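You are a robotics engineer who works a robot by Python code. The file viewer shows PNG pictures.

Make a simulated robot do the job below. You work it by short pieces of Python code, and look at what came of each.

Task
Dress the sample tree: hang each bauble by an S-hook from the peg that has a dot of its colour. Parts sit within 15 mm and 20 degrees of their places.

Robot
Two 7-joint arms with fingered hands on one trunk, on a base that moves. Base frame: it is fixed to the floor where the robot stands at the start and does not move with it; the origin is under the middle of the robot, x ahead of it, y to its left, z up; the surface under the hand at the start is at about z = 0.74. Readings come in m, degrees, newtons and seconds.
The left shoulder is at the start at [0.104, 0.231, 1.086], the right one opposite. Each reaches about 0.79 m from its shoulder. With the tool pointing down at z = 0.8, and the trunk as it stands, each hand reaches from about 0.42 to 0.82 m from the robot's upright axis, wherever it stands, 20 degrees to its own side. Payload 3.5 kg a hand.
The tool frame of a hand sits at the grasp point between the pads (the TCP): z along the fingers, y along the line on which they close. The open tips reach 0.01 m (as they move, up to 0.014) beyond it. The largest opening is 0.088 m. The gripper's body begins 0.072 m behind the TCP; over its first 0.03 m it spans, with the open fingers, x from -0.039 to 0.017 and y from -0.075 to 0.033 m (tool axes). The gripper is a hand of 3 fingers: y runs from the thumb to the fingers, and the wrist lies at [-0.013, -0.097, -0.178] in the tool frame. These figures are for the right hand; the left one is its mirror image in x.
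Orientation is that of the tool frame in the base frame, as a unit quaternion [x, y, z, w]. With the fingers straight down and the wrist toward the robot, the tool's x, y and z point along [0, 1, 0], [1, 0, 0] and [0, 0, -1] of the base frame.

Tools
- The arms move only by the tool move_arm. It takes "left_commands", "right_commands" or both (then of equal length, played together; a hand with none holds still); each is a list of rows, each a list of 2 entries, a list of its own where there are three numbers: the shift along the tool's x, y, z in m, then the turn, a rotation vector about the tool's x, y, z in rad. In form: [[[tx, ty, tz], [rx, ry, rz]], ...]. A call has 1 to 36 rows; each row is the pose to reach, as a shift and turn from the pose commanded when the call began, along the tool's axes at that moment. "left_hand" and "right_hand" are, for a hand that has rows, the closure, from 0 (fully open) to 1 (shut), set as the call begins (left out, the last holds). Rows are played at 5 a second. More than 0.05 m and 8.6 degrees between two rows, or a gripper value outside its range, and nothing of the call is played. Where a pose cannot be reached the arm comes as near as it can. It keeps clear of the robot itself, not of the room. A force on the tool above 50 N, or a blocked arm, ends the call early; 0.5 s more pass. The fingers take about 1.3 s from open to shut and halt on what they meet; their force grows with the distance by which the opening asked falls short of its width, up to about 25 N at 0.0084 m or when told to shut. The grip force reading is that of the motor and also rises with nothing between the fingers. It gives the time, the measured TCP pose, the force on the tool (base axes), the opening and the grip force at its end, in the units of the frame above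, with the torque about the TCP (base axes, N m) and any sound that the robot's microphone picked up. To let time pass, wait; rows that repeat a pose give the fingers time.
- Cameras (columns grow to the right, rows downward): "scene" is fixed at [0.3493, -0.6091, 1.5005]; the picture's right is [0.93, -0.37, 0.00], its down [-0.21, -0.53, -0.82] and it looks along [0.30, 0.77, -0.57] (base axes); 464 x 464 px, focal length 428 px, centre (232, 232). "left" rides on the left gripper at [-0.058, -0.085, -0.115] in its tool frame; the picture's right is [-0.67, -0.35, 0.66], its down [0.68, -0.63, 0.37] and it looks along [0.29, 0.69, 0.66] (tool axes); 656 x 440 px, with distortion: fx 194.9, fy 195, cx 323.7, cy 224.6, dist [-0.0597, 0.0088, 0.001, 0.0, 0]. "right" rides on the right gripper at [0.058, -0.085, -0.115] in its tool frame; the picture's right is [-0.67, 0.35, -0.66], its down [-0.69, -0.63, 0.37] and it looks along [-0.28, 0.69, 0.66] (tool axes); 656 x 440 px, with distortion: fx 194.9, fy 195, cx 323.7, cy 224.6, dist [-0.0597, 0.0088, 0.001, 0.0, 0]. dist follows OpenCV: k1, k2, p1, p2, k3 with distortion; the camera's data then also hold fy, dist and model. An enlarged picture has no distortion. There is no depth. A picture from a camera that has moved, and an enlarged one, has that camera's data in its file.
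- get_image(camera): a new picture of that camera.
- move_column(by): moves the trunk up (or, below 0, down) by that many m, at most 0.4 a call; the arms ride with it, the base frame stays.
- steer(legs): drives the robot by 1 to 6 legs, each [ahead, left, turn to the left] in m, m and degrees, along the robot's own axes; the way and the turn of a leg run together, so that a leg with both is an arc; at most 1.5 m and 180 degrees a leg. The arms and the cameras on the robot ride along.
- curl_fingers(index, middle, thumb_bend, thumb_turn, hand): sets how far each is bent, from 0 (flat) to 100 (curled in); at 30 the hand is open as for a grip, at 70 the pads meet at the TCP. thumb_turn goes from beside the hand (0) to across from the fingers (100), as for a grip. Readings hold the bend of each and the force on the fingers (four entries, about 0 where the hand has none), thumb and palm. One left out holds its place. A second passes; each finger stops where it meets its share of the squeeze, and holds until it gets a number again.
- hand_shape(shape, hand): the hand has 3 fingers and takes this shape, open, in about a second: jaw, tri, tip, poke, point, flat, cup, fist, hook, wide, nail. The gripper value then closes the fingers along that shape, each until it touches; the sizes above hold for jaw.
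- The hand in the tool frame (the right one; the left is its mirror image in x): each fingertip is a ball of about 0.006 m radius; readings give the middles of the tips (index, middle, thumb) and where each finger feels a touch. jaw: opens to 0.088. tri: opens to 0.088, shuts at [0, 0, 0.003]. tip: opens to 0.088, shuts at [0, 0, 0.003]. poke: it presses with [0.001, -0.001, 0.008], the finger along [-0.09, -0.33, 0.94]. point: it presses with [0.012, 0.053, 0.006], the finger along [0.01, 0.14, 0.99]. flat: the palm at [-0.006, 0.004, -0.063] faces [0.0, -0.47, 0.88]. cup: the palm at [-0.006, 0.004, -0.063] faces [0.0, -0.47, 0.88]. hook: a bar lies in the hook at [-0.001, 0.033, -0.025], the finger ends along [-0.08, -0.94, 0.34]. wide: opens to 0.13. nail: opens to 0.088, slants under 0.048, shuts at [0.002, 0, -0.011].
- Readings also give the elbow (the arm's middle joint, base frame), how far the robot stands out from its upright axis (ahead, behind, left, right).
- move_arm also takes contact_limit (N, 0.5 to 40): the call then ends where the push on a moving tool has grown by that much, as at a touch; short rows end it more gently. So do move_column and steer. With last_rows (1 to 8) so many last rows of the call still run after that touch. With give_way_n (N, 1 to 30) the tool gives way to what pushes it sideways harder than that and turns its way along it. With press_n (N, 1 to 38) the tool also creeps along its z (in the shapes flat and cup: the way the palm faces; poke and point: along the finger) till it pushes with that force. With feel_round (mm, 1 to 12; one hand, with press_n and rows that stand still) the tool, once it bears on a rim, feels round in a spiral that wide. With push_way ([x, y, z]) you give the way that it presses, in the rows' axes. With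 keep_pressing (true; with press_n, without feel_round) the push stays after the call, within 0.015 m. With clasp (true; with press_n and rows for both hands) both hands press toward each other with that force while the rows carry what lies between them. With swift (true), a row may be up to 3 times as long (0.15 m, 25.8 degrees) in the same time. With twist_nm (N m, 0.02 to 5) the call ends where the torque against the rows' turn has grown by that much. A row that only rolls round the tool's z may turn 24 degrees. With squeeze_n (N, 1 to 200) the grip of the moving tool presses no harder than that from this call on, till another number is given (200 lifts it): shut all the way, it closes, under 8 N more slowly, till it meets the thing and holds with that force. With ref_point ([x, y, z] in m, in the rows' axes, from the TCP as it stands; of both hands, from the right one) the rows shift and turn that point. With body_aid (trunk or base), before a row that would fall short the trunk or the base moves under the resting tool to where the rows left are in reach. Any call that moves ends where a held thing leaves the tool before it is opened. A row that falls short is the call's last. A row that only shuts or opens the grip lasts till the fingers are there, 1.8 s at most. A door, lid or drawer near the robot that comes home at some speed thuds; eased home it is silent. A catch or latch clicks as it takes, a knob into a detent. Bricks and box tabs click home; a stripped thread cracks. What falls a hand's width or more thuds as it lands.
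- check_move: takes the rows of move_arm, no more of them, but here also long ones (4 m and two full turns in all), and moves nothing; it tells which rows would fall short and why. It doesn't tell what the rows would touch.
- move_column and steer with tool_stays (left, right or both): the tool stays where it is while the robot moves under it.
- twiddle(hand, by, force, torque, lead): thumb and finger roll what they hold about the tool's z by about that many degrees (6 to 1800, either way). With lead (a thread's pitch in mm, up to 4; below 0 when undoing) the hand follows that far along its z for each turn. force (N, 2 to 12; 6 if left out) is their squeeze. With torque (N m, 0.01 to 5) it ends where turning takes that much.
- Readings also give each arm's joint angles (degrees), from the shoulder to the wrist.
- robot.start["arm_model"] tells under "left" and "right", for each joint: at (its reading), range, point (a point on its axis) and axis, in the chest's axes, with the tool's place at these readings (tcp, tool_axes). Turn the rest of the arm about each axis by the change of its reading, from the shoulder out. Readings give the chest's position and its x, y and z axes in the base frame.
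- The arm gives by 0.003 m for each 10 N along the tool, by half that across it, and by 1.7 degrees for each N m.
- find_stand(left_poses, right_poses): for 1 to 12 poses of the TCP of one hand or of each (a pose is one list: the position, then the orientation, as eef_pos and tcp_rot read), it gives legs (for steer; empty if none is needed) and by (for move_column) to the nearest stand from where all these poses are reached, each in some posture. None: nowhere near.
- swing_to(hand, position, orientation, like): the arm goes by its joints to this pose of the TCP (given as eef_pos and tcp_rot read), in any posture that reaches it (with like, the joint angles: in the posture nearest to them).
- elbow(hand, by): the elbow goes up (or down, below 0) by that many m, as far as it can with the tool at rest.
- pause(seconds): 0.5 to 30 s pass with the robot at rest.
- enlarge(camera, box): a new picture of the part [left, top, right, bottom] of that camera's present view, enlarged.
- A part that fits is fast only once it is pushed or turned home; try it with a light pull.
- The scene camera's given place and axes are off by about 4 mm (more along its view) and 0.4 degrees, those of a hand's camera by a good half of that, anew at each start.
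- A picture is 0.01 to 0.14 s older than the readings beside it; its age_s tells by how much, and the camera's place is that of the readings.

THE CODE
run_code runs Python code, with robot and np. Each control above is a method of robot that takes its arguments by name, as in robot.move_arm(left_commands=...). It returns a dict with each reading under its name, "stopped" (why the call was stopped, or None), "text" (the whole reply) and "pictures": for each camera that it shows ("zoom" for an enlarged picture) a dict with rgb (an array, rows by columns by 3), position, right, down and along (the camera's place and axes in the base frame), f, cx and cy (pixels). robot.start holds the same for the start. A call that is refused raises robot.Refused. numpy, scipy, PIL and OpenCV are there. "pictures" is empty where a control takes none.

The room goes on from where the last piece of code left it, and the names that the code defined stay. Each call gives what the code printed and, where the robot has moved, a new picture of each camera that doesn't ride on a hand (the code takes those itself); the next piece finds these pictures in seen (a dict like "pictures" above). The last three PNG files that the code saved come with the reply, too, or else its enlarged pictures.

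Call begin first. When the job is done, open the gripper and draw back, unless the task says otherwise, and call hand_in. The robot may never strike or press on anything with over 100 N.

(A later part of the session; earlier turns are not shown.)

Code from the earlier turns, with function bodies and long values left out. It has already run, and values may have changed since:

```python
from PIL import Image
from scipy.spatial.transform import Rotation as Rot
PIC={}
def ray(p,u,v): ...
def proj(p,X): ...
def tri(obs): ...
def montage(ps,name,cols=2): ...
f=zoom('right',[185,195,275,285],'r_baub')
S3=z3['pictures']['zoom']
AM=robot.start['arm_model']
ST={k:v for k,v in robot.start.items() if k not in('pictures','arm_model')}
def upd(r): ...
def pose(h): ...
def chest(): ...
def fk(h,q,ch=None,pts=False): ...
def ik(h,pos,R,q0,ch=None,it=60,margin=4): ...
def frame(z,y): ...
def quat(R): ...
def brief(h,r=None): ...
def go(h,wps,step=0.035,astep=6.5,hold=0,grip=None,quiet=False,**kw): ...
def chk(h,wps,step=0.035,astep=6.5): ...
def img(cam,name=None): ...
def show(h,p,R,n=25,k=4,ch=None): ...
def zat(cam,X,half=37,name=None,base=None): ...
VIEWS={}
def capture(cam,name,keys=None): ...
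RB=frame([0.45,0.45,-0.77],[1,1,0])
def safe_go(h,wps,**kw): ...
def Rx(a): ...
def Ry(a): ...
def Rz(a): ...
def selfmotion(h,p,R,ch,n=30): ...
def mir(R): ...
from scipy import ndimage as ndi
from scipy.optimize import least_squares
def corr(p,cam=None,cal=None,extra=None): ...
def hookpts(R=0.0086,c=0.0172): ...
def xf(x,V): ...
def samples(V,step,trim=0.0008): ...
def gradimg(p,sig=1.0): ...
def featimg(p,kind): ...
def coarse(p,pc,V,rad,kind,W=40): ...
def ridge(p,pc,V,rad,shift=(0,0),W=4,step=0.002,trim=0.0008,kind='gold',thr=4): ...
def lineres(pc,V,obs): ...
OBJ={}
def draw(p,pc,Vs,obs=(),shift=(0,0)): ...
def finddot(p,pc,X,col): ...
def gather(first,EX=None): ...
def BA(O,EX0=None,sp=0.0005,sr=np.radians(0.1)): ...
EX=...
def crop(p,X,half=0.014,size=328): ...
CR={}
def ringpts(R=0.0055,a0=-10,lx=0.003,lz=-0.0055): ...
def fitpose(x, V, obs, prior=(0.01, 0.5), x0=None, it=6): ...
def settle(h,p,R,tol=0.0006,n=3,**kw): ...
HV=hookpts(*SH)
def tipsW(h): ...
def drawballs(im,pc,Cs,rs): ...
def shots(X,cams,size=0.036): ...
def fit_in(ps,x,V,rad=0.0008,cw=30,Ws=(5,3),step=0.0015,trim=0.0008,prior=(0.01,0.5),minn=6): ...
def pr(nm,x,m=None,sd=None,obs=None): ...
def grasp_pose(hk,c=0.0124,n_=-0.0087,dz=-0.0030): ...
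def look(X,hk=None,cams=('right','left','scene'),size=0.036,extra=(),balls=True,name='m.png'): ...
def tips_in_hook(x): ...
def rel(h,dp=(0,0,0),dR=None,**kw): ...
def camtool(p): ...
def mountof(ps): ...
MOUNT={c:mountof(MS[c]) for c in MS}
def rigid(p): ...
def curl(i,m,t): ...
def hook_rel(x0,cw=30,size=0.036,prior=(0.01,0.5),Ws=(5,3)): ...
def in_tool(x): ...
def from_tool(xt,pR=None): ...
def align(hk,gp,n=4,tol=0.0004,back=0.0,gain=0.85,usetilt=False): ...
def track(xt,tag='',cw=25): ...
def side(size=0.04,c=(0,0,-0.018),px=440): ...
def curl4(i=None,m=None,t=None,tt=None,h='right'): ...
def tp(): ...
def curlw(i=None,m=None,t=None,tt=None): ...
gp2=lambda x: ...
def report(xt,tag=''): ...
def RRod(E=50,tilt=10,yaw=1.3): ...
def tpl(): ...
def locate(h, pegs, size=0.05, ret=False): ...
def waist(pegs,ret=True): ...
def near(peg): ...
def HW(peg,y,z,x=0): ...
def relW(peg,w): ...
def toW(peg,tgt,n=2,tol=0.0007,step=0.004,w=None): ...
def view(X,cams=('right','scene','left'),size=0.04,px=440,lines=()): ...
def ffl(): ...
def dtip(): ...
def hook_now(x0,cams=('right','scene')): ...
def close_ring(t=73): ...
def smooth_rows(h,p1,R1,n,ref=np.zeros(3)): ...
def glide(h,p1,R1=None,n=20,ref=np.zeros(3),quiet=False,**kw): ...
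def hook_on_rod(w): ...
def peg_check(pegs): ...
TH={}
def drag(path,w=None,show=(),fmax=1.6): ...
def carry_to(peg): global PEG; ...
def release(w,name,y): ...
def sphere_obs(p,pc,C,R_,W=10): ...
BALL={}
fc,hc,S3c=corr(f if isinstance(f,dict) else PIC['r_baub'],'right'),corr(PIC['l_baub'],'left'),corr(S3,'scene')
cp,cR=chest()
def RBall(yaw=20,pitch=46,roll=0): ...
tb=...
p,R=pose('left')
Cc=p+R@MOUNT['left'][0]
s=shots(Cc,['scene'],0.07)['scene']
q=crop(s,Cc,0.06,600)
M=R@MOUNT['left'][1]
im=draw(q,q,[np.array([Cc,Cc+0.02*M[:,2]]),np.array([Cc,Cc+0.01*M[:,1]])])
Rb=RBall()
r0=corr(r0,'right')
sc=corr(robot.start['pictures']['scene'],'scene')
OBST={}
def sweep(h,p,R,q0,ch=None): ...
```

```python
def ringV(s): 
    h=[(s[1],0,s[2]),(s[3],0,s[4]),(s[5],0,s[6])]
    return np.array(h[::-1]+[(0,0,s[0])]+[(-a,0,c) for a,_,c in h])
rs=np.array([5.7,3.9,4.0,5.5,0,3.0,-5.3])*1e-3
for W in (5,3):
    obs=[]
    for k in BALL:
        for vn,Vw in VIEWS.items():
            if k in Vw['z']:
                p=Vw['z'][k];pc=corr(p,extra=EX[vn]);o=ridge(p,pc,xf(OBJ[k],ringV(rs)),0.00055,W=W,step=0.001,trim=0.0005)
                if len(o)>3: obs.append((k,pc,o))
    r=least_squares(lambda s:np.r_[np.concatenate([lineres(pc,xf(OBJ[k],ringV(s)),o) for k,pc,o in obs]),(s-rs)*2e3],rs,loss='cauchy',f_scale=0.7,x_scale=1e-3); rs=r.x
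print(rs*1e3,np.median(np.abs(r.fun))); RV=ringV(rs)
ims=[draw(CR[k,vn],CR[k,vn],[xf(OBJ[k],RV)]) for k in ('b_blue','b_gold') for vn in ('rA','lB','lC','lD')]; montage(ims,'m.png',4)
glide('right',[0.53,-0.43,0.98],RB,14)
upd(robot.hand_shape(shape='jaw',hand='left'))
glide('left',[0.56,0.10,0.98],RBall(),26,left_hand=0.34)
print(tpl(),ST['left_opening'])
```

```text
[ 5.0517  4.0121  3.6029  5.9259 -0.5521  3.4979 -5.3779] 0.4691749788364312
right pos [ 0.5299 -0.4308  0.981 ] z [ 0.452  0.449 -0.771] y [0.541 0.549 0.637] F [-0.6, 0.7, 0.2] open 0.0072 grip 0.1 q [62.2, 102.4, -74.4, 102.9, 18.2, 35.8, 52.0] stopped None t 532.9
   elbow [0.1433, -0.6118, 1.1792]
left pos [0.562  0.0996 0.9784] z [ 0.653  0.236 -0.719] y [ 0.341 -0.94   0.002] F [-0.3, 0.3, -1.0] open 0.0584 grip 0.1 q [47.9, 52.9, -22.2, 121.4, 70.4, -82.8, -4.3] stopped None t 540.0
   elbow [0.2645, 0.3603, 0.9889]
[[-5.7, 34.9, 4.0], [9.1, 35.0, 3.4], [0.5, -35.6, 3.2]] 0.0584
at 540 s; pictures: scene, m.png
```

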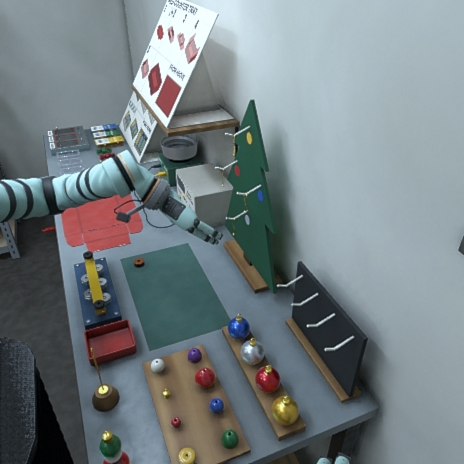

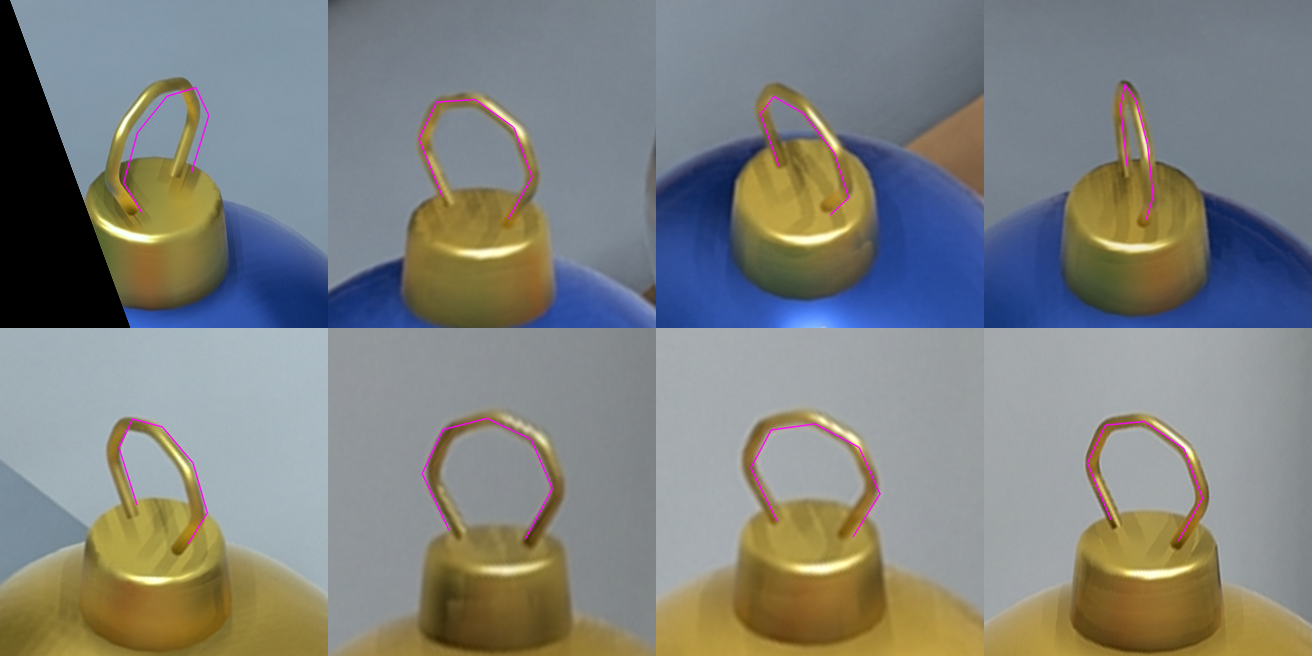

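```python
RBg=RBall(21,46)
BT=np.array([0.0015,0.0,-0.007])
def arm_clear(h='left'):
    _,_,P,_=fk(h,ST[h+'_joint angles'],None,True); p,R=pose(h); segs=[(P[1],P[3]),(P[3],P[5]),(P[5],P[6])]; out={}
    for k in ('stick','toy'):
        d=9
        for a,b in segs:
            for t in np.linspace(0,1,25):
                X=a+(b-a)*t; c=OBST[k].copy(); c[2]=min(c[2],X[2]); d=min(d,np.linalg.norm(X-c))
        out[k]=round(d,3)
    return out
BK='b_gold'; C=BALL[BK][:3]
glide('left',C-0.06*RBg[:,2]+[0,0.04,0.08],RBg,22,BT); print(arm_clear())
```

```text
left pos [ 0.5669 -0.1928  0.8914] z [ 0.647  0.255 -0.719] y [ 0.362 -0.932 -0.004] F [0.3, -0.3, -0.6] open 0.0584 grip 0.1 q [67.0, 9.7, -52.5, 89.6, 36.1, -85.5, 18.0] stopped None t 544.9
   elbow [0.3394, 0.1244, 0.9605]
{'stick': np.float64(0.133), 'toy': np.float64(0.193)}
at 545 s; pictures: scene
```

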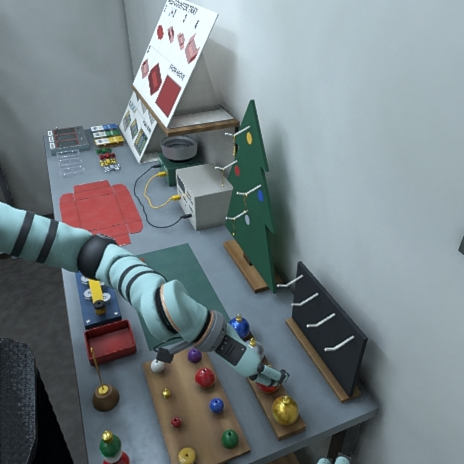

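```python
upd(robot.elbow(hand='left',by=0.06)); print(ST['left_elbow'],ST['left_joint angles'])
glide('left',C-0.05*RBg[:,2],RBg,14,BT); print(arm_clear())
def ball_fit(ps,C0,Ws=(16,7,3),R_=0.0248):
    x=np.array(C0,float)
    for W in Ws:
        ob=[]
        for p in ps: ob+=sphere_obs2(p,corr(p),x,R_,W)
        O_=np.array([o for o,d in ob]);D_=np.array([d for o,d in ob])
        r=least_squares(lambda x:np.r_[(np.linalg.norm(np.cross(x-O_,D_),axis=1)-R_)*1e3,(x-C0)*5],x,loss='cauchy',f_scale=0.15,x_scale=1e-3);x=r.x
    return x,np.median(np.abs(r.fun)),int((np.abs(r.fun[:-3])<0.25).sum())
def sphere_obs2(p,pc,C,R_,W=10):
    I=gradimg(p);Hh,Ww=I.shape[:2];d=C-pc['position'];L=np.linalg.norm(d);d/=L;a=np.cross(d,[0.3,0.2,1]);a/=np.linalg.norm(a);b=np.cross(d,a);out=[]
    for t in np.linspace(0,2*np.pi,90,endpoint=False):
        e=a*np.cos(t)+b*np.sin(t); X=C-d*R_**2/L+e*R_*np.sqrt(1-(R_/L)**2)
        q=proj(pc,np.array([X,X+e*1e-3]));n2=q[1]-q[0];n2/=np.linalg.norm(n2)
        if not(8<q[0,0]<Ww-8 and 8<q[0,1]<Hh-8): continue
        s=np.arange(-W,W+.1,0.25);P=q[0]+s[:,None]*n2
        g=np.linalg.norm(np.gradient(np.stack([ndi.map_coordinates(I[...,k],P.T[::-1],order=1,mode='nearest') for k in range(3)],-1),0.25,axis=0),axis=1);k=g.argmax()
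        if g[k]>5 and 0<k<len(s)-1: out.append(ray(pc,*P[k]))
    return out
def ball_in_tool(C0,Ws=(16,7,3)):
    p=rigid(shots(C0,['left'],0.042)['left']); x,m,n=ball_fit([p],C0,Ws); t,R=pose('left')
    return R.T@(x-t),m,n,p,x
bt,m,n,p,x=ball_in_tool(C); print('ball in tool',(bt*1e3).round(1),m,n)
ims,S=view(C+[-0.04,0,0.02],size=0.09,px=440)
montage(ims+[drawballs(draw(p,p,[]),corr(p),[x],[0.0248]),img('left')],'m.png',3)
```

```text
[0.3708, 0.1395, 1.0197] [79.0, 17.1, -67.5, 90.1, 42.8, -80.3, 32.1]
left pos [ 0.5715 -0.2291  0.8034] z [ 0.65   0.247 -0.719] y [ 0.357 -0.934  0.003] F [-1.1, 0.2, 0.0] open 0.0584 grip 0.2 q [74.7, 7.2, -73.1, 72.7, 29.5, -66.4, 31.4] stopped None t 548.8
   elbow [0.3491, 0.0969, 0.9843]
{'stick': np.float64(0.112), 'toy': np.float64(0.142)}
ball in tool [ 2.1  1.2 45. ] 0.09018237614268239 57
at 549 s; pictures: scene, m.png
```

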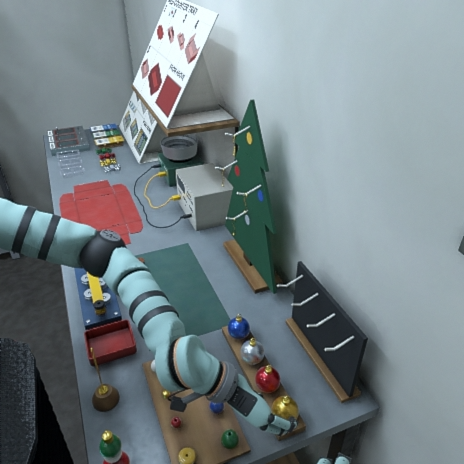

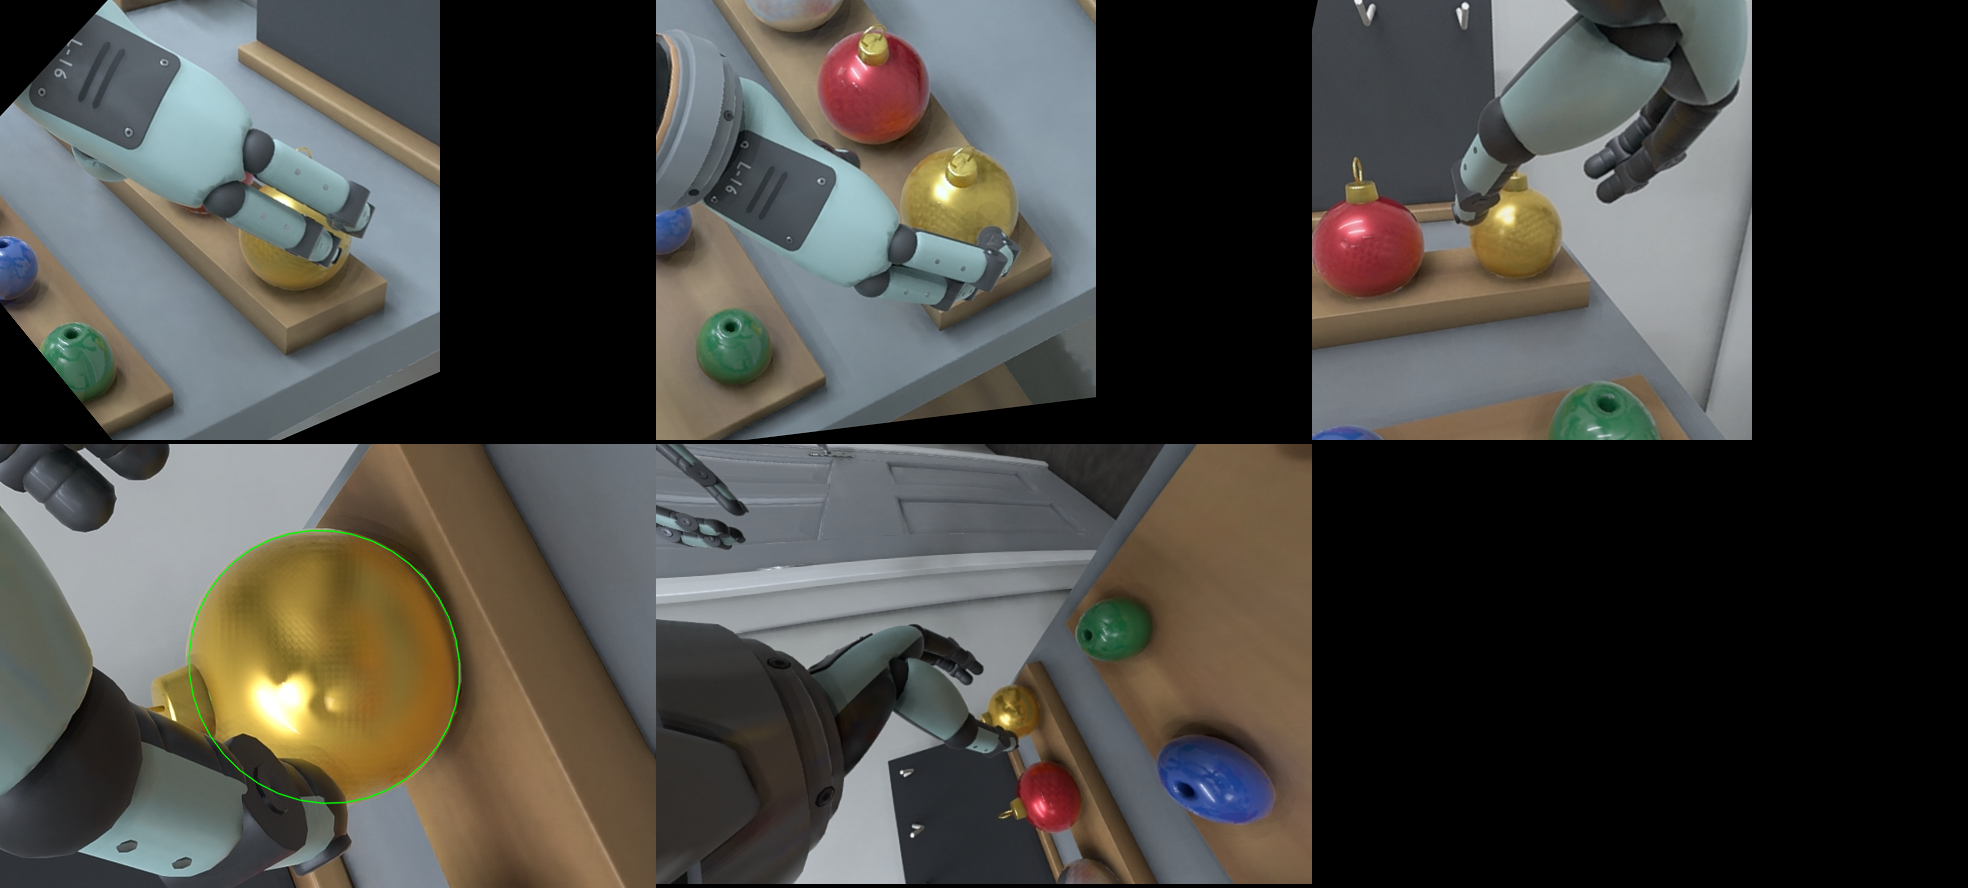

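```python
def ball_go(bt,target,step=0.005):
    R=pose('left')[1]; rel('left',R@(bt-target),step=step,hold=1,quiet=True)
    t,R=pose('left'); bt,m,n,p,x=ball_in_tool(t+R@target,(12,5,3)); print('ball in tool',(bt*1e3).round(1),round(m,2),n,'ff',ffl(),'F',ST['left_contact_force']); return bt
bt=ball_go(bt,BT+[0,0,0.025])
bt=ball_go(bt,BT+[0,0,0.004],0.004)
bt=ball_go(bt,BT,0.002)
print(arm_clear(),tipsW('left'))
ims,S=view(C+[-0.01,0,0.01],size=0.06,px=440); montage(ims,'m.png',3)
```

```text
ball in tool [ 1.9  0.  17. ] 0.11 48 ff [0.0, 0.1, 0.0, 0.0] F [-0.6, 0.4, 0.0]
ball in tool [ 1.8 -0.6 -3. ] 0.07 31 ff [0.1, 0.0, 0.1, 0.0] F [-0.1, 0.0, 0.1]
ball in tool [ 1.5  0.8 -6.8] 0.07 32 ff [0.1, 0.1, 0.1, 0.0] F [-0.2, -0.8, -0.3]
{'stick': np.float64(0.116), 'toy': np.float64(0.172)} [[ 0.6164 -0.2485  0.7617]
 [ 0.626  -0.2449  0.7724]
 [ 0.5949 -0.1812  0.7664]]
at 553 s; pictures: scene, m.png
```

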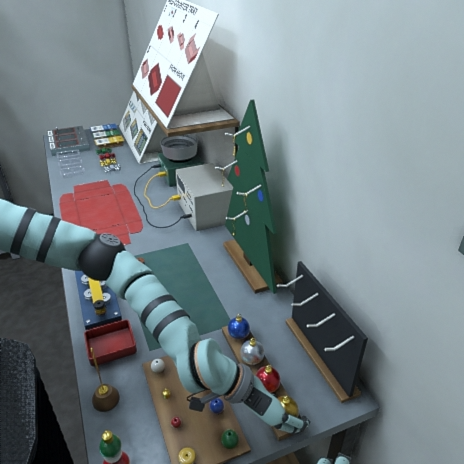

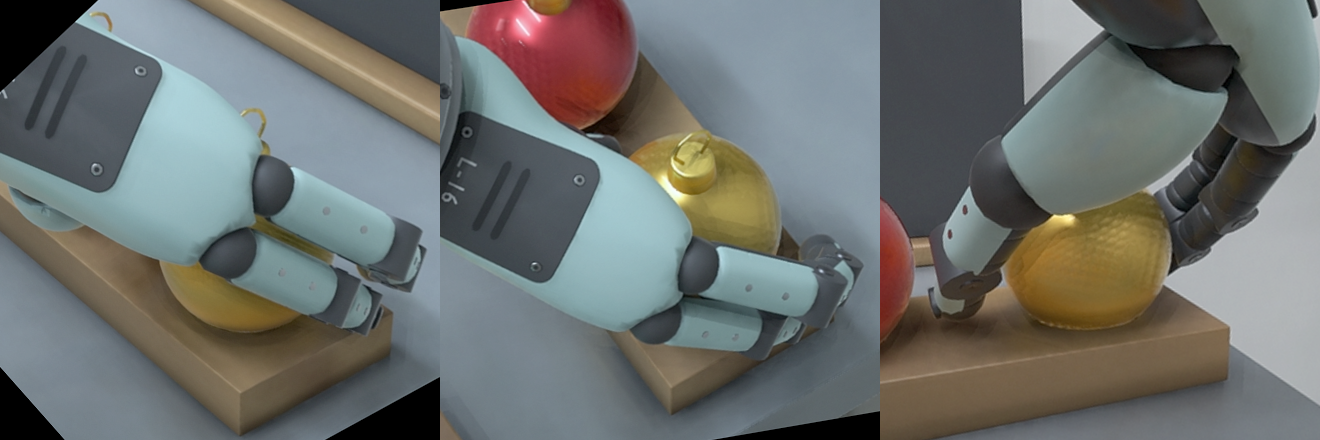

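```python
def st(tag=''):
    global bt
    t,R=pose('left'); bt,m,n,p,x=ball_in_tool(t+R@bt,(14,6,3)); print(tag,'t',ST['clock'],'ball',(bt*1e3).round(1),round(m,2),n,'ff',ffl(),'op',ST['left_opening'],'grip',ST['left_gripper_force'],'bend',ST['left_bend'][:3],'F',ST['left_contact_force'])
rel('left',hold=3,grip=0.44,quiet=True,squeeze_n=3); st()
rel('left',hold=4,grip=0.52,quiet=True); st()
for k in range(4):
    upd(robot.pause(seconds=2)); st()
print(ST.get('left_touch'))
ims,S=view(C+[-0.01,0,0.01],size=0.06,px=440); montage(ims,'m.png',3)
```

```text
t 554.8 ball [ 1.5  0.1 -7.1] 0.09 32 ff [1.6, 0.1, 0.1, 0.1] op 0.0534 grip 3.3 bend [44.0, 45.0, 47.0] F [0.3, -1.0, -0.1]
 t 560.8 ball [ 1.6  0.3 -6.9] 0.1 31 ff [1.6, 0.0, 0.0, 0.0] op 0.0534 grip 3.0 bend [44.0, 45.0, 47.0] F [0.1, -1.9, -0.2]
 t 563.0 ball [ 1.6  0.1 -7.1] 0.07 28 ff [1.6, 0.1, 0.1, 0.0] op 0.0534 grip 3.4 bend [44.0, 45.0, 47.0] F [0.9, -0.7, 1.2]
 t 565.3 ball [ 1.6  0.2 -7. ] 0.06 31 ff [1.6, 0.0, 0.0, 0.0] op 0.0534 grip 3.2 bend [44.0, 45.0, 47.0] F [0.6, -2.4, -0.1]
 t 567.6 ball [ 1.6  0.3 -6.9] 0.07 31 ff [1.6, 0.0, 0.0, 0.1] op 0.0534 grip 3.5 bend [44.0, 45.0, 47.0] F [0.7, -1.3, 0.2]
 t 569.9 ball [ 1.6  0.1 -7. ] 0.08 30 ff [1.6, 0.0, 0.1, 0.0] op 0.0534 grip 3.1 bend [44.0, 45.0, 47.0] F [0.4, -1.1, 0.1]
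[[-0.0079, 0.0371, 0.0086], None, None]
at 570 s; pictures: scene, m.png
```

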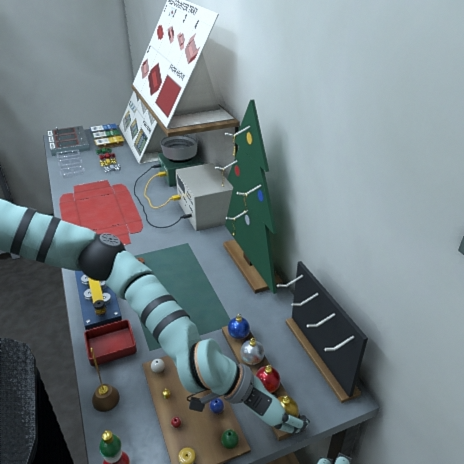

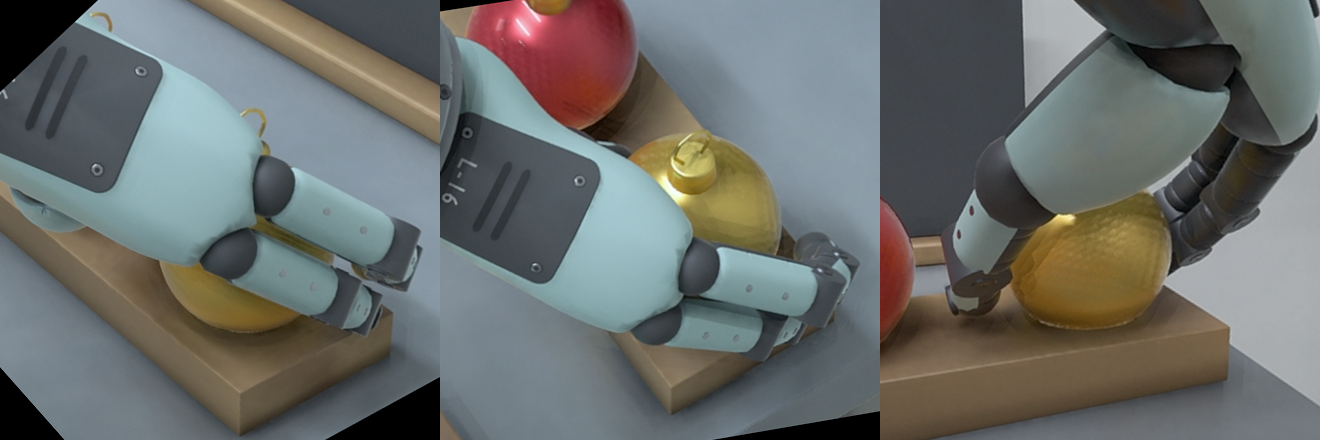

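```python
rel('left',hold=3,grip=0.36,quiet=True); st()
BT=np.array([0.001,0.0,-0.002])
bt=ball_go(bt,BT,0.002)
rel('left',hold=3,grip=0.43,quiet=True); st()
rel('left',hold=4,grip=0.52,quiet=True); st(); print(ST.get('left_touch'))
for k in range(4):
    upd(robot.pause(seconds=2)); st()
print(ST.get('left_touch'))
ims,S=view(C+[-0.01,0,0.01],size=0.06,px=440); montage(ims,'m.png',3)
```

```text
t 573.4 ball [ 1.5  0.6 -6.9] 0.07 33 ff [0.7, 0.0, 0.0, 0.1] op 0.0563 grip 0.0 bend [44.0, 45.0, 44.0] F [0.5, -0.2, 1.0]
ball in tool [ 0.3 -1.4 -2.9] 0.06 33 ff [0.0, 0.1, 0.1, 0.0] F [-0.7, 0.2, -0.4]
 t 575.7 ball [ 0.6 -0.9 -2.7] 0.12 30 ff [0.0, 0.0, 0.1, 0.1] op 0.0503 grip 0.1 bend [47.0, 47.0, 47.0] F [1.0, 0.7, 0.1]
 t 577.3 ball [ 1.1 -0.  -2.7] 0.1 39 ff [1.5, 0.5, 2.3, 0.0] op 0.0452 grip 3.5 bend [49.0, 50.0, 51.0] F [-0.8, 0.6, -0.5]
[[-0.0041, 0.0246, 0.002], [0.0081, 0.0243, 0.0023], [0.0003, -0.0234, 0.0018]]
 t 579.3 ball [ 0.8 -0.5 -3.3] 0.08 39 ff [1.5, 0.5, 2.4, 0.1] op 0.0452 grip 3.1 bend [49.0, 50.0, 52.0] F [-0.6, 0.7, 0.5]
 t 581.3 ball [ 0.7 -0.9 -3.7] 0.08 40 ff [1.4, 0.5, 2.5, 0.0] op 0.0452 grip 2.6 bend [49.0, 50.0, 52.0] F [-0.3, 0.5, 0.3]
 t 583.3 ball [ 0.9 -0.3 -3.1] 0.1 40 ff [1.4, 0.6, 2.5, 0.0] op 0.0452 grip 2.9 bend [49.0, 50.0, 52.0] F [-0.1, 0.9, 0.0]
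 t 585.3 ball [ 0.8 -0.7 -3.5] 0.11 42 ff [1.3, 0.5, 2.5, 0.0] op 0.0452 grip 2.8 bend [49.0, 50.0, 52.0] F [-0.4, 0.1, -0.3]
[[-0.0045, 0.0237, 0.0017], [0.0077, 0.0247, 0.0023], [0.0003, -0.0239, 0.0024]]
at 585 s; pictures: scene, m.png
```

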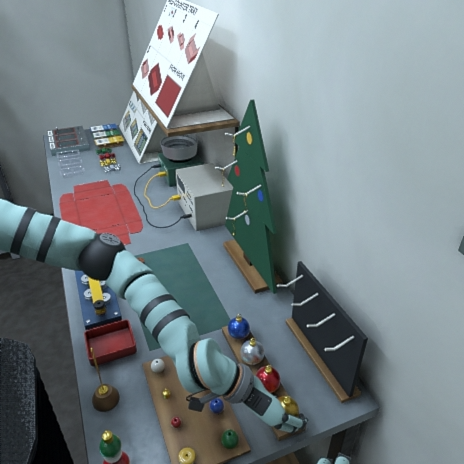

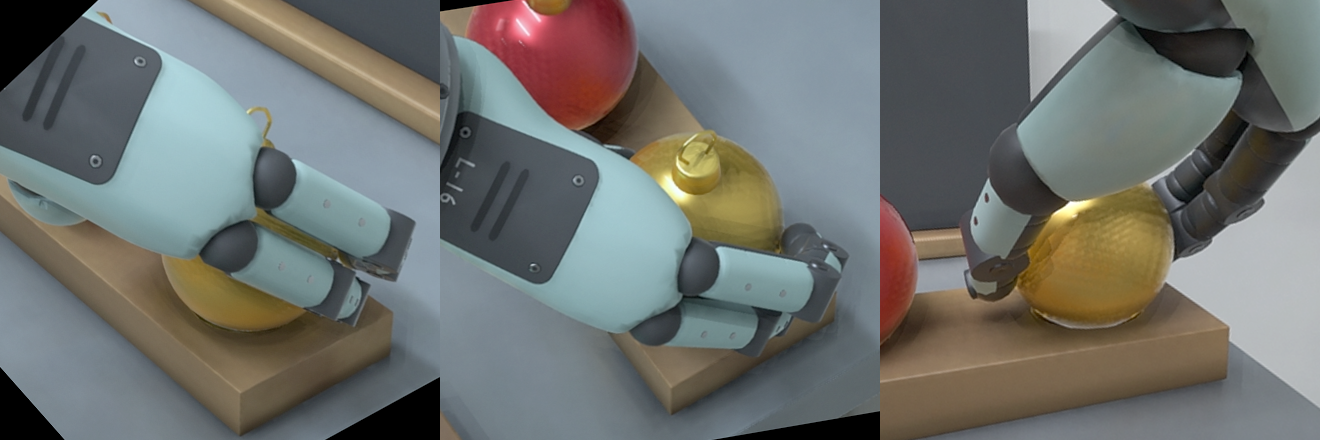

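```python
rel('left',[0,0,0.008],step=0.002,hold=1); st()
def ring_fit(x0,cams=('scene','right'),prior=(0.003,0.2),cw=12):
    S=shots(x0[:3],list(cams),0.02)
    for c in S:
        if c!='scene': rigid(S[c])
    return fit_in(list(S.values()),x0,RV,rad=0.00055,cw=cw,Ws=(4,3),step=0.0008,trim=0.0005,prior=prior,minn=5),S
x0=OBJ[BK].copy();x0[:3]+=[0,0,0.008]
for k in range(4):
    upd(robot.pause(seconds=5)); st()
    res,S=ring_fit(x0); pr('ring',*res); x0=res[0]
ims=[]
for c,p in S.items():
    q=crop(p,x0[:3],0.02,440); ims+=[q['rgb'],draw(q,q,[xf(x0,RV)])]
montage(ims,'m.png',2)
```

```text
left pos [ 0.6031 -0.2189  0.7798] z [ 0.65   0.247 -0.719] y [ 0.357 -0.934  0.003] F [0.5, 0.3, 0.8] open 0.0445 grip 3.0 q [75.7, 6.0, -75.5, 62.4, 27.5, -55.3, 28.3] stopped None t 586.6
   err [-0.0013 -0.0007 -0.0003]
 t 586.6 ball [ 0.8 -0.1 -3.4] 0.04 43 ff [1.7, 0.7, 2.6, 0.0] op 0.0445 grip 3.0 bend [49.0, 50.0, 50.0] F [0.5, 0.3, 0.8]
 t 591.6 ball [ 0.7 -0.3 -3.6] 0.05 41 ff [1.8, 0.7, 2.6, 0.0] op 0.0445 grip 2.5 bend [49.0, 50.0, 50.0] F [0.5, -0.5, -0.8]
ring [ 603.  -218.4  817.7] [ 1.3 -1.1  2.7] res 0.52 sd [0.2  0.28 0.42] [1.8 4.  1.5] n [27, 15]
 t 596.6 ball [ 1.1 -0.6 -3.2] 0.06 40 ff [1.8, 0.9, 2.5, 0.0] op 0.0446 grip 2.6 bend [49.0, 50.0, 51.0] F [-0.3, -0.3, -0.1]
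ring [ 603.3 -217.3  817.5] [ 0.3 -1.7  2.9] res 0.44 sd [0.2  0.27 0.41] [1.8 3.7 1.5] n [26, 15]
 t 601.6 ball [ 0.6 -0.5 -4.4] 0.06 43 ff [1.9, 0.8, 2.5, 0.0] op 0.0443 grip 2.6 bend [50.0, 50.0, 50.0] F [0.0, -1.2, -0.7]
ring [ 602.2 -217.7  818. ] [-0.1 -2.7  3.1] res 0.44 sd [0.2  0.27 0.41] [1.8 3.7 1.5] n [26, 12]
 t 606.6 ball [ 0.8 -0.4 -4. ] 0.05 44 ff [1.6, 0.9, 2.4, 0.1] op 0.0445 grip 3.6 bend [50.0, 50.0, 50.0] F [-0.3, 0.8, 0.3]
ring [ 602.1 -217.7  817.8] [ 0.8 -3.9  3.3] res 0.54 sd [0.21 0.28 0.42] [1.9 3.8 1.6] n [26, 13]
at 607 s; pictures: scene, m.png
```

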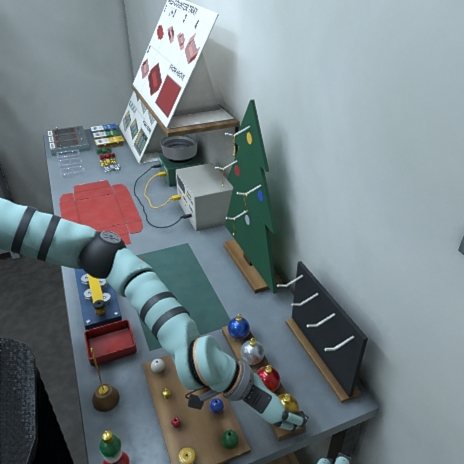

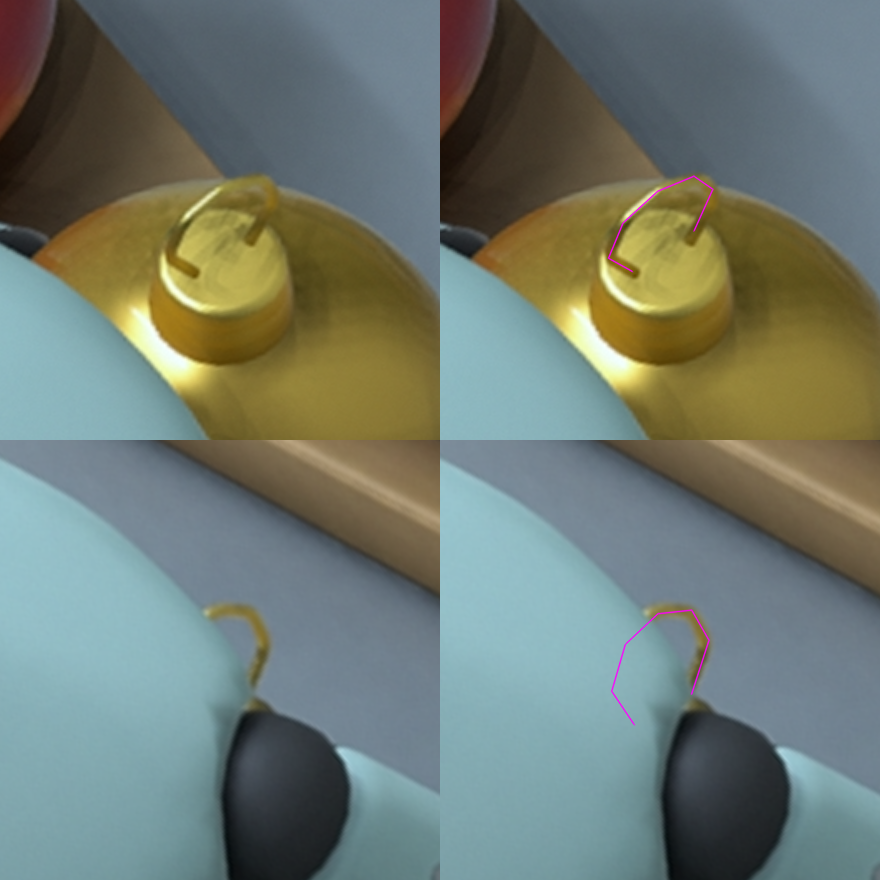

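```python
LR_=0.038
def baub_world(xb):  # xb: ball centre + rotation -> ring frame
    return np.r_[xb[:3]+Rot.from_rotvec(xb[3:]).apply([0,0,LR_]),xb[3:]]
def toolL(x):
    p,R=pose('left'); return np.r_[R.T@(x[:3]-p),Rot.from_matrix(R.T@Rot.from_rotvec(x[3:6]).as_matrix()).as_rotvec()]
def worldL(xt,p=None):
    p0,R=pose('left'); p=p0 if p is None else p; return np.r_[p+R@xt[:3],Rot.from_matrix(R@Rot.from_rotvec(xt[3:6]).as_matrix()).as_rotvec()]
def bauble_fit(xt,cams=('scene','right'),prot=0.06,show=None):
    x0=worldL(xt); P={}
    P['left']=rigid(shots(x0[:3],['left'],0.042)['left'])
    mid=0.5*(x0[:3]+baub_world(x0)[:3])
    for c,p in shots(mid,list(cams),0.042).items(): P[c]=p if c=='scene' else rigid(p)
    oc=[c for c in P if c!='left']; v=np.zeros(6+3*len(oc))
    def un(v): return np.r_[x0[:3]+v[:3],(Rot.from_rotvec(v[3:6])*Rot.from_rotvec(x0[3:])).as_rotvec()]
    def off(v,c): return np.zeros(3) if c=='left' else v[6+3*oc.index(c):9+3*oc.index(c)]
    for Wb,Wr in ((10,0),(4,6),(3,3)):
        so={};ro={}
        for c,p in P.items():
            x=un(v);x[:3]+=off(v,c);pc=corr(p); ob=sphere_obs2(p,pc,x[:3],0.0248,Wb)
            if len(ob)>8: so[c]=(np.array([o for o,d in ob]),np.array([d for o,d in ob]))
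            if c!='left' and Wr:
                o=ridge(p,pc,xf(baub_world(x),RV),0.00055,W=Wr,step=0.0008,trim=0.0005)
                if len(o)>4: ro[c]=(pc,o)
        def F(v):
            x=un(v);r=[v[:3]/0.003*0.3,v[3:6]/prot*0.3,v[6:]/0.0012*0.3]
            for c,(O_,D_) in so.items(): r.append((np.linalg.norm(np.cross(x[:3]+off(v,c)-O_,D_),axis=1)-0.0248)*2.5e3)
            for c,(pc,o) in ro.items():
                y=x.copy();y[:3]+=off(v,c); r.append(lineres(pc,xf(baub_world(y),RV),o)*0.6)
            return np.concatenate(r)
        v=least_squares(F,v,loss='cauchy',f_scale=0.5,x_scale=np.r_[[1e-3]*3,[0.03]*3,[1e-3]*(len(v)-6)]).x
    x=un(v); xt2=toolL(x); ring_t=toolL(baub_world(x))[:3]
    print('ball in tool',(xt2[:3]*1e3).round(1),'ring in tool',(ring_t*1e3).round(1),'turn',np.degrees(v[3:6]).round(1),'off',(v[6:]*1e3).round(1),{c:len(o) for c,(_,o) in ro.items()},'ff',ffl())
    if show is not None:
        for c in oc:
            y=x.copy();y[:3]+=off(v,c);q=crop(P[c],baub_world(y)[:3],0.022,440); show.append(draw(q,q,[xf(baub_world(y),RV)]))
    return xt2
t,R=pose('left'); XB=toolL(np.r_[t+R@bt,0,0,np.radians(2)])
glide('left',[0.59,-0.20,0.86],RBg,12,bt); print(arm_clear())
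ims=[]; XB=bauble_fit(XB,show=ims)
glide('left',[0.585,-0.08,0.95],Rx(25)@RBg,18,bt); print(arm_clear())
XB=bauble_fit(XB,show=ims)
montage(ims,'m.png',2)
```

```text
left pos [ 0.5917 -0.1985  0.8582] z [ 0.65   0.245 -0.719] y [ 0.357 -0.934  0.004] F [-0.8, 0.0, -0.3] open 0.0445 grip 2.4 q [79.2, 15.0, -70.7, 80.3, 38.4, -69.2, 29.0] stopped None t 609.3
   elbow [0.3654, 0.1267, 1.0171]
{'stick': np.float64(0.158), 'toy': np.float64(0.191)}
ball in tool [ 0.9 -0.5 -4.2] ring in tool [ 26.9   0.3 -32. ] turn [ 1.3 -0.4 -1.3] off [ 0.2 -0.6  0.4 -0.1  0.2 -2.3] {'scene': 28} ff [1.6, 0.7, 2.4, 0.0]
left pos [ 0.5887 -0.0789  0.9463] z [ 0.65   0.529 -0.545] y [ 0.358 -0.846 -0.394] F [0.5, 0.0, -0.4] open 0.0443 grip 2.8 q [88.7, 30.5, -69.9, 97.2, 65.8, -97.8, 21.0] stopped None t 613.1
   elbow [0.3828, 0.1923, 1.0879]
{'stick': np.float64(0.234), 'toy': np.float64(0.271)}
ball in tool [ 0.8 -0.7 -5. ] ring in tool [ 26.3  -0.1 -33.2] turn [ 0.1 -0.6 -1.1] off [ -1.4  -2.5   1.3  -8.5 -16.    0.8] {'scene': 16, 'right': 6} ff [1.7, 0.9, 2.4, 0.1]
at 613 s; pictures: scene, m.png
```

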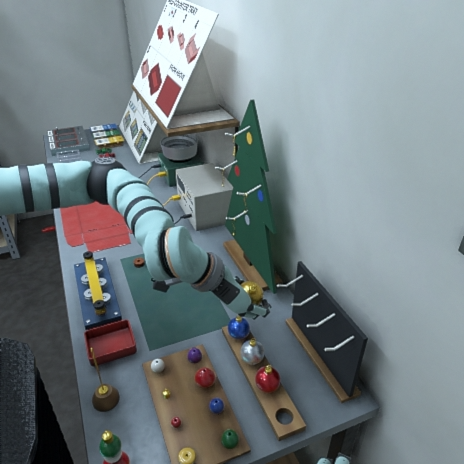

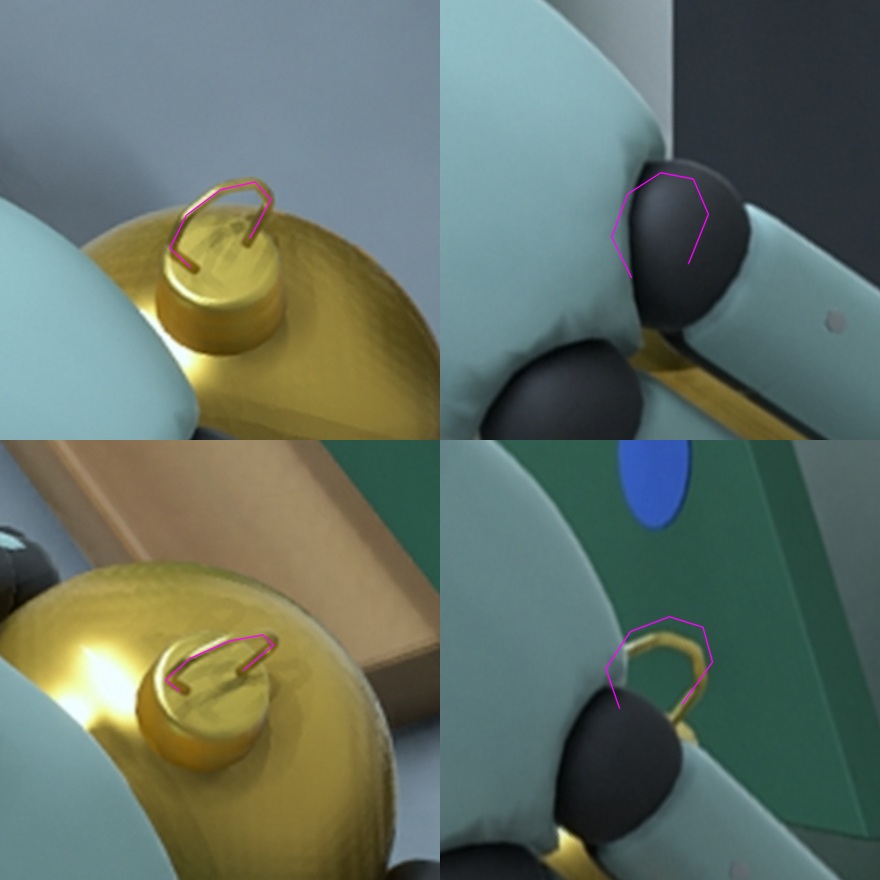

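```python
import inspect
s=img('scene'); l=img('left'); r=img('right')
Image.fromarray(s['rgb']).resize((928,928),Image.BICUBIC).save('s.png')
montage([l,r],'h.png',1)
xb=worldL(XB); pr('ball',xb); 
ims,S=view(xb[:3]+Rot.from_rotvec(xb[3:]).apply([0,0,0.02]),size=0.05,lines=[xf(baub_world(xb),RV)])
montage(ims,'m.png',3)
print({k:ST[k] for k in ST if k.startswith('left')})
```

```text
ball [585.7 -81.  949.9] [26.6 -1.5 -0.3] 
{'left_eef_pos': [0.5887, -0.0789, 0.9463], 'left_tcp_rot': [0.875, 0.085, 0.397, -0.264], 'left_contact_force': [0.5, 0.0, -0.4], 'left_moment': [-0.01, -0.01, -0.01], 'left_opening': 0.0443, 'left_gripper_force': 2.8, 'left_shape': 'jaw', 'left_bend': [50.0, 50.0, 51.0, 100.0], 'left_finger forces': [1.7, 0.9, 0.0, 0.1, 2.4, 0.1], 'left_fingertips': [[-0.0052, 0.0294, 0.0029], [0.0095, 0.0282, 0.0021], [-0.0003, -0.0278, 0.0022]], 'left_joint angles': [88.7, 30.5, -69.9, 97.2, 65.8, -97.8, 21.0], 'left_elbow': [0.3828, 0.1923, 1.0879], 'left_mean force': [0.01, -0.09, -0.09], "left joints allow a turn about the tool's z of": [110.0, -140.0], 'left_touch': [[-0.0038, 0.0239, 0.002], [0.0087, 0.024, 0.0028], [0.0007, -0.0233, 0.0007]]}
at 613 s; pictures: s.png, h.png, m.png
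```

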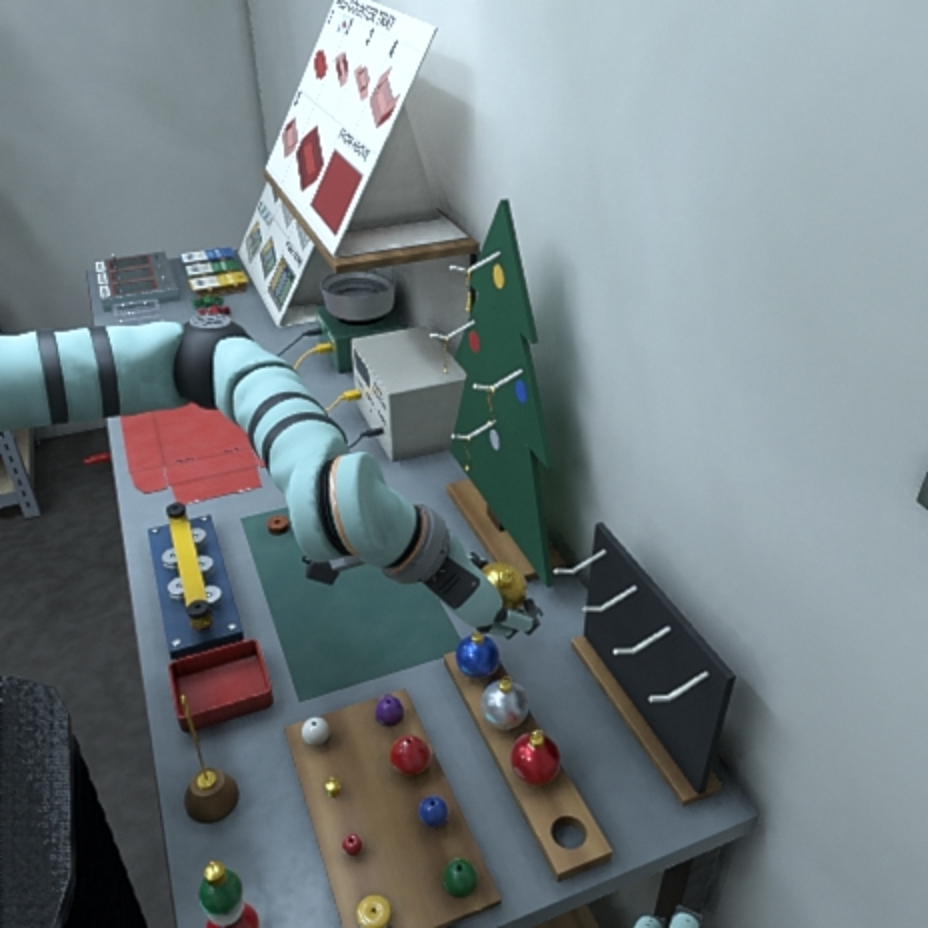

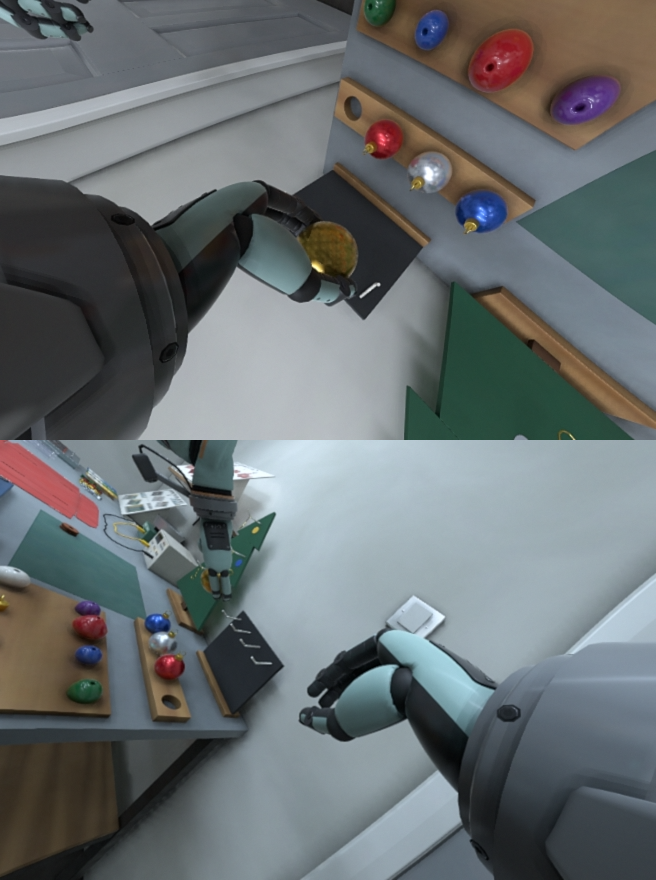

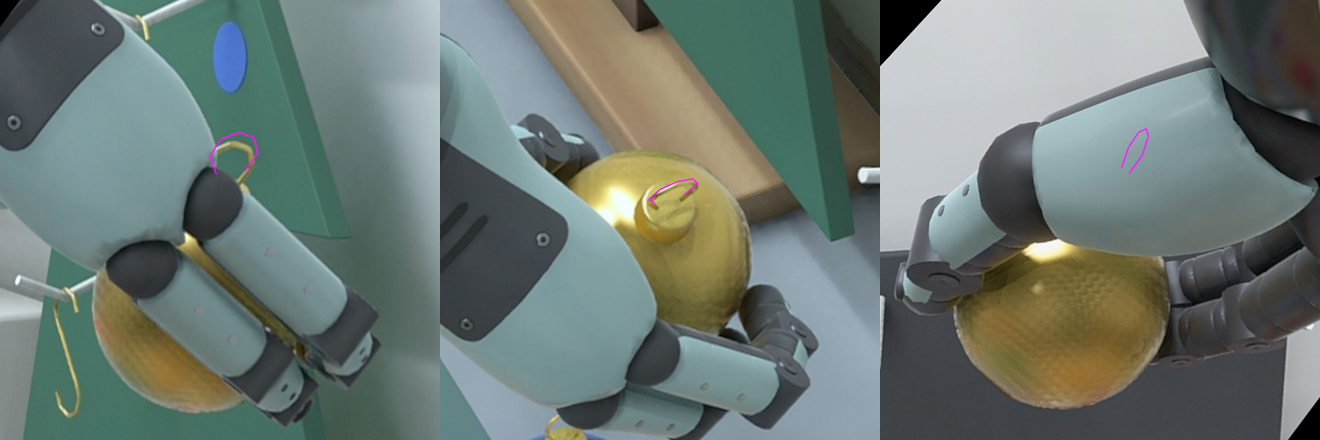

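```python
def hookframe(xh):
    # upright frame with half of the hook's twist
    return Rot.from_rotvec(xh[3:]).as_matrix()
def Rtool(tau,tw=0): return Rz(tw)@Rx(tau)@RBg
def b23(tau,tw=0): return Rz(tw)@Rx(tau)@np.array([0,1.,0]),Rz(tw)@Rx(tau)@np.array([0,0,1.])
def ringT(): return XB[:3]+Rot.from_rotvec(XB[3:]).apply([0,0,LR_])
xh=TH['gold'].copy(); pr('hook',xh)
H=xf(xh,HV); TW=-6
b2,b3=b23(45,TW)
tgt=H[0]+0.004*b2-0.001*b3
R1=Rtool(45,TW)
print(tgt, R1.round(3))
glide('left',tgt+[-0.08,0,0],R1,n=26,ref=ringT())
arm_clear()
sh=[]; XB=bauble_fit(XB,cams=('scene',),show=sh)
xb=worldL(XB); pr('ball',xb)
ims,S=view(H[0]+[-0.03,0,0],size=0.07,lines=[xf(baub_world(xb),RV),H])
montage(ims+sh,'m.png',2)
```

```text
hook [ 674.8  225.5 1102.2] [ -4.2   0.5 -17.5] 
[0.6773 0.2359 1.0867] [[ 0.636  0.287  0.717]
 [-0.377 -0.694  0.613]
 [ 0.673 -0.66  -0.333]]
left pos [0.6035 0.2674 1.0582] z [ 0.712  0.617 -0.335] y [ 0.287 -0.691 -0.663] F [0.0, 1.0, -0.7] open 0.0442 grip 2.4 q [80.5, 83.5, -57.6, 110.7, 81.3, -78.4, -33.6] stopped None t 618.6
   elbow [0.2374, 0.4109, 1.168]
ball in tool [ 0.7 -0.9 -5.6] ring in tool [ 26.2   0.1 -33.8] turn [ 0.5  0.3 -0.2] off [ 0.1 -0.1 -0.9] {'scene': 24} ff [1.7, 0.8, 2.2, 0.0]
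ball [ 599.7  264.3 1061.1] [47.  -3.1 -6.3]
at 619 s; pictures: scene, m.png
```

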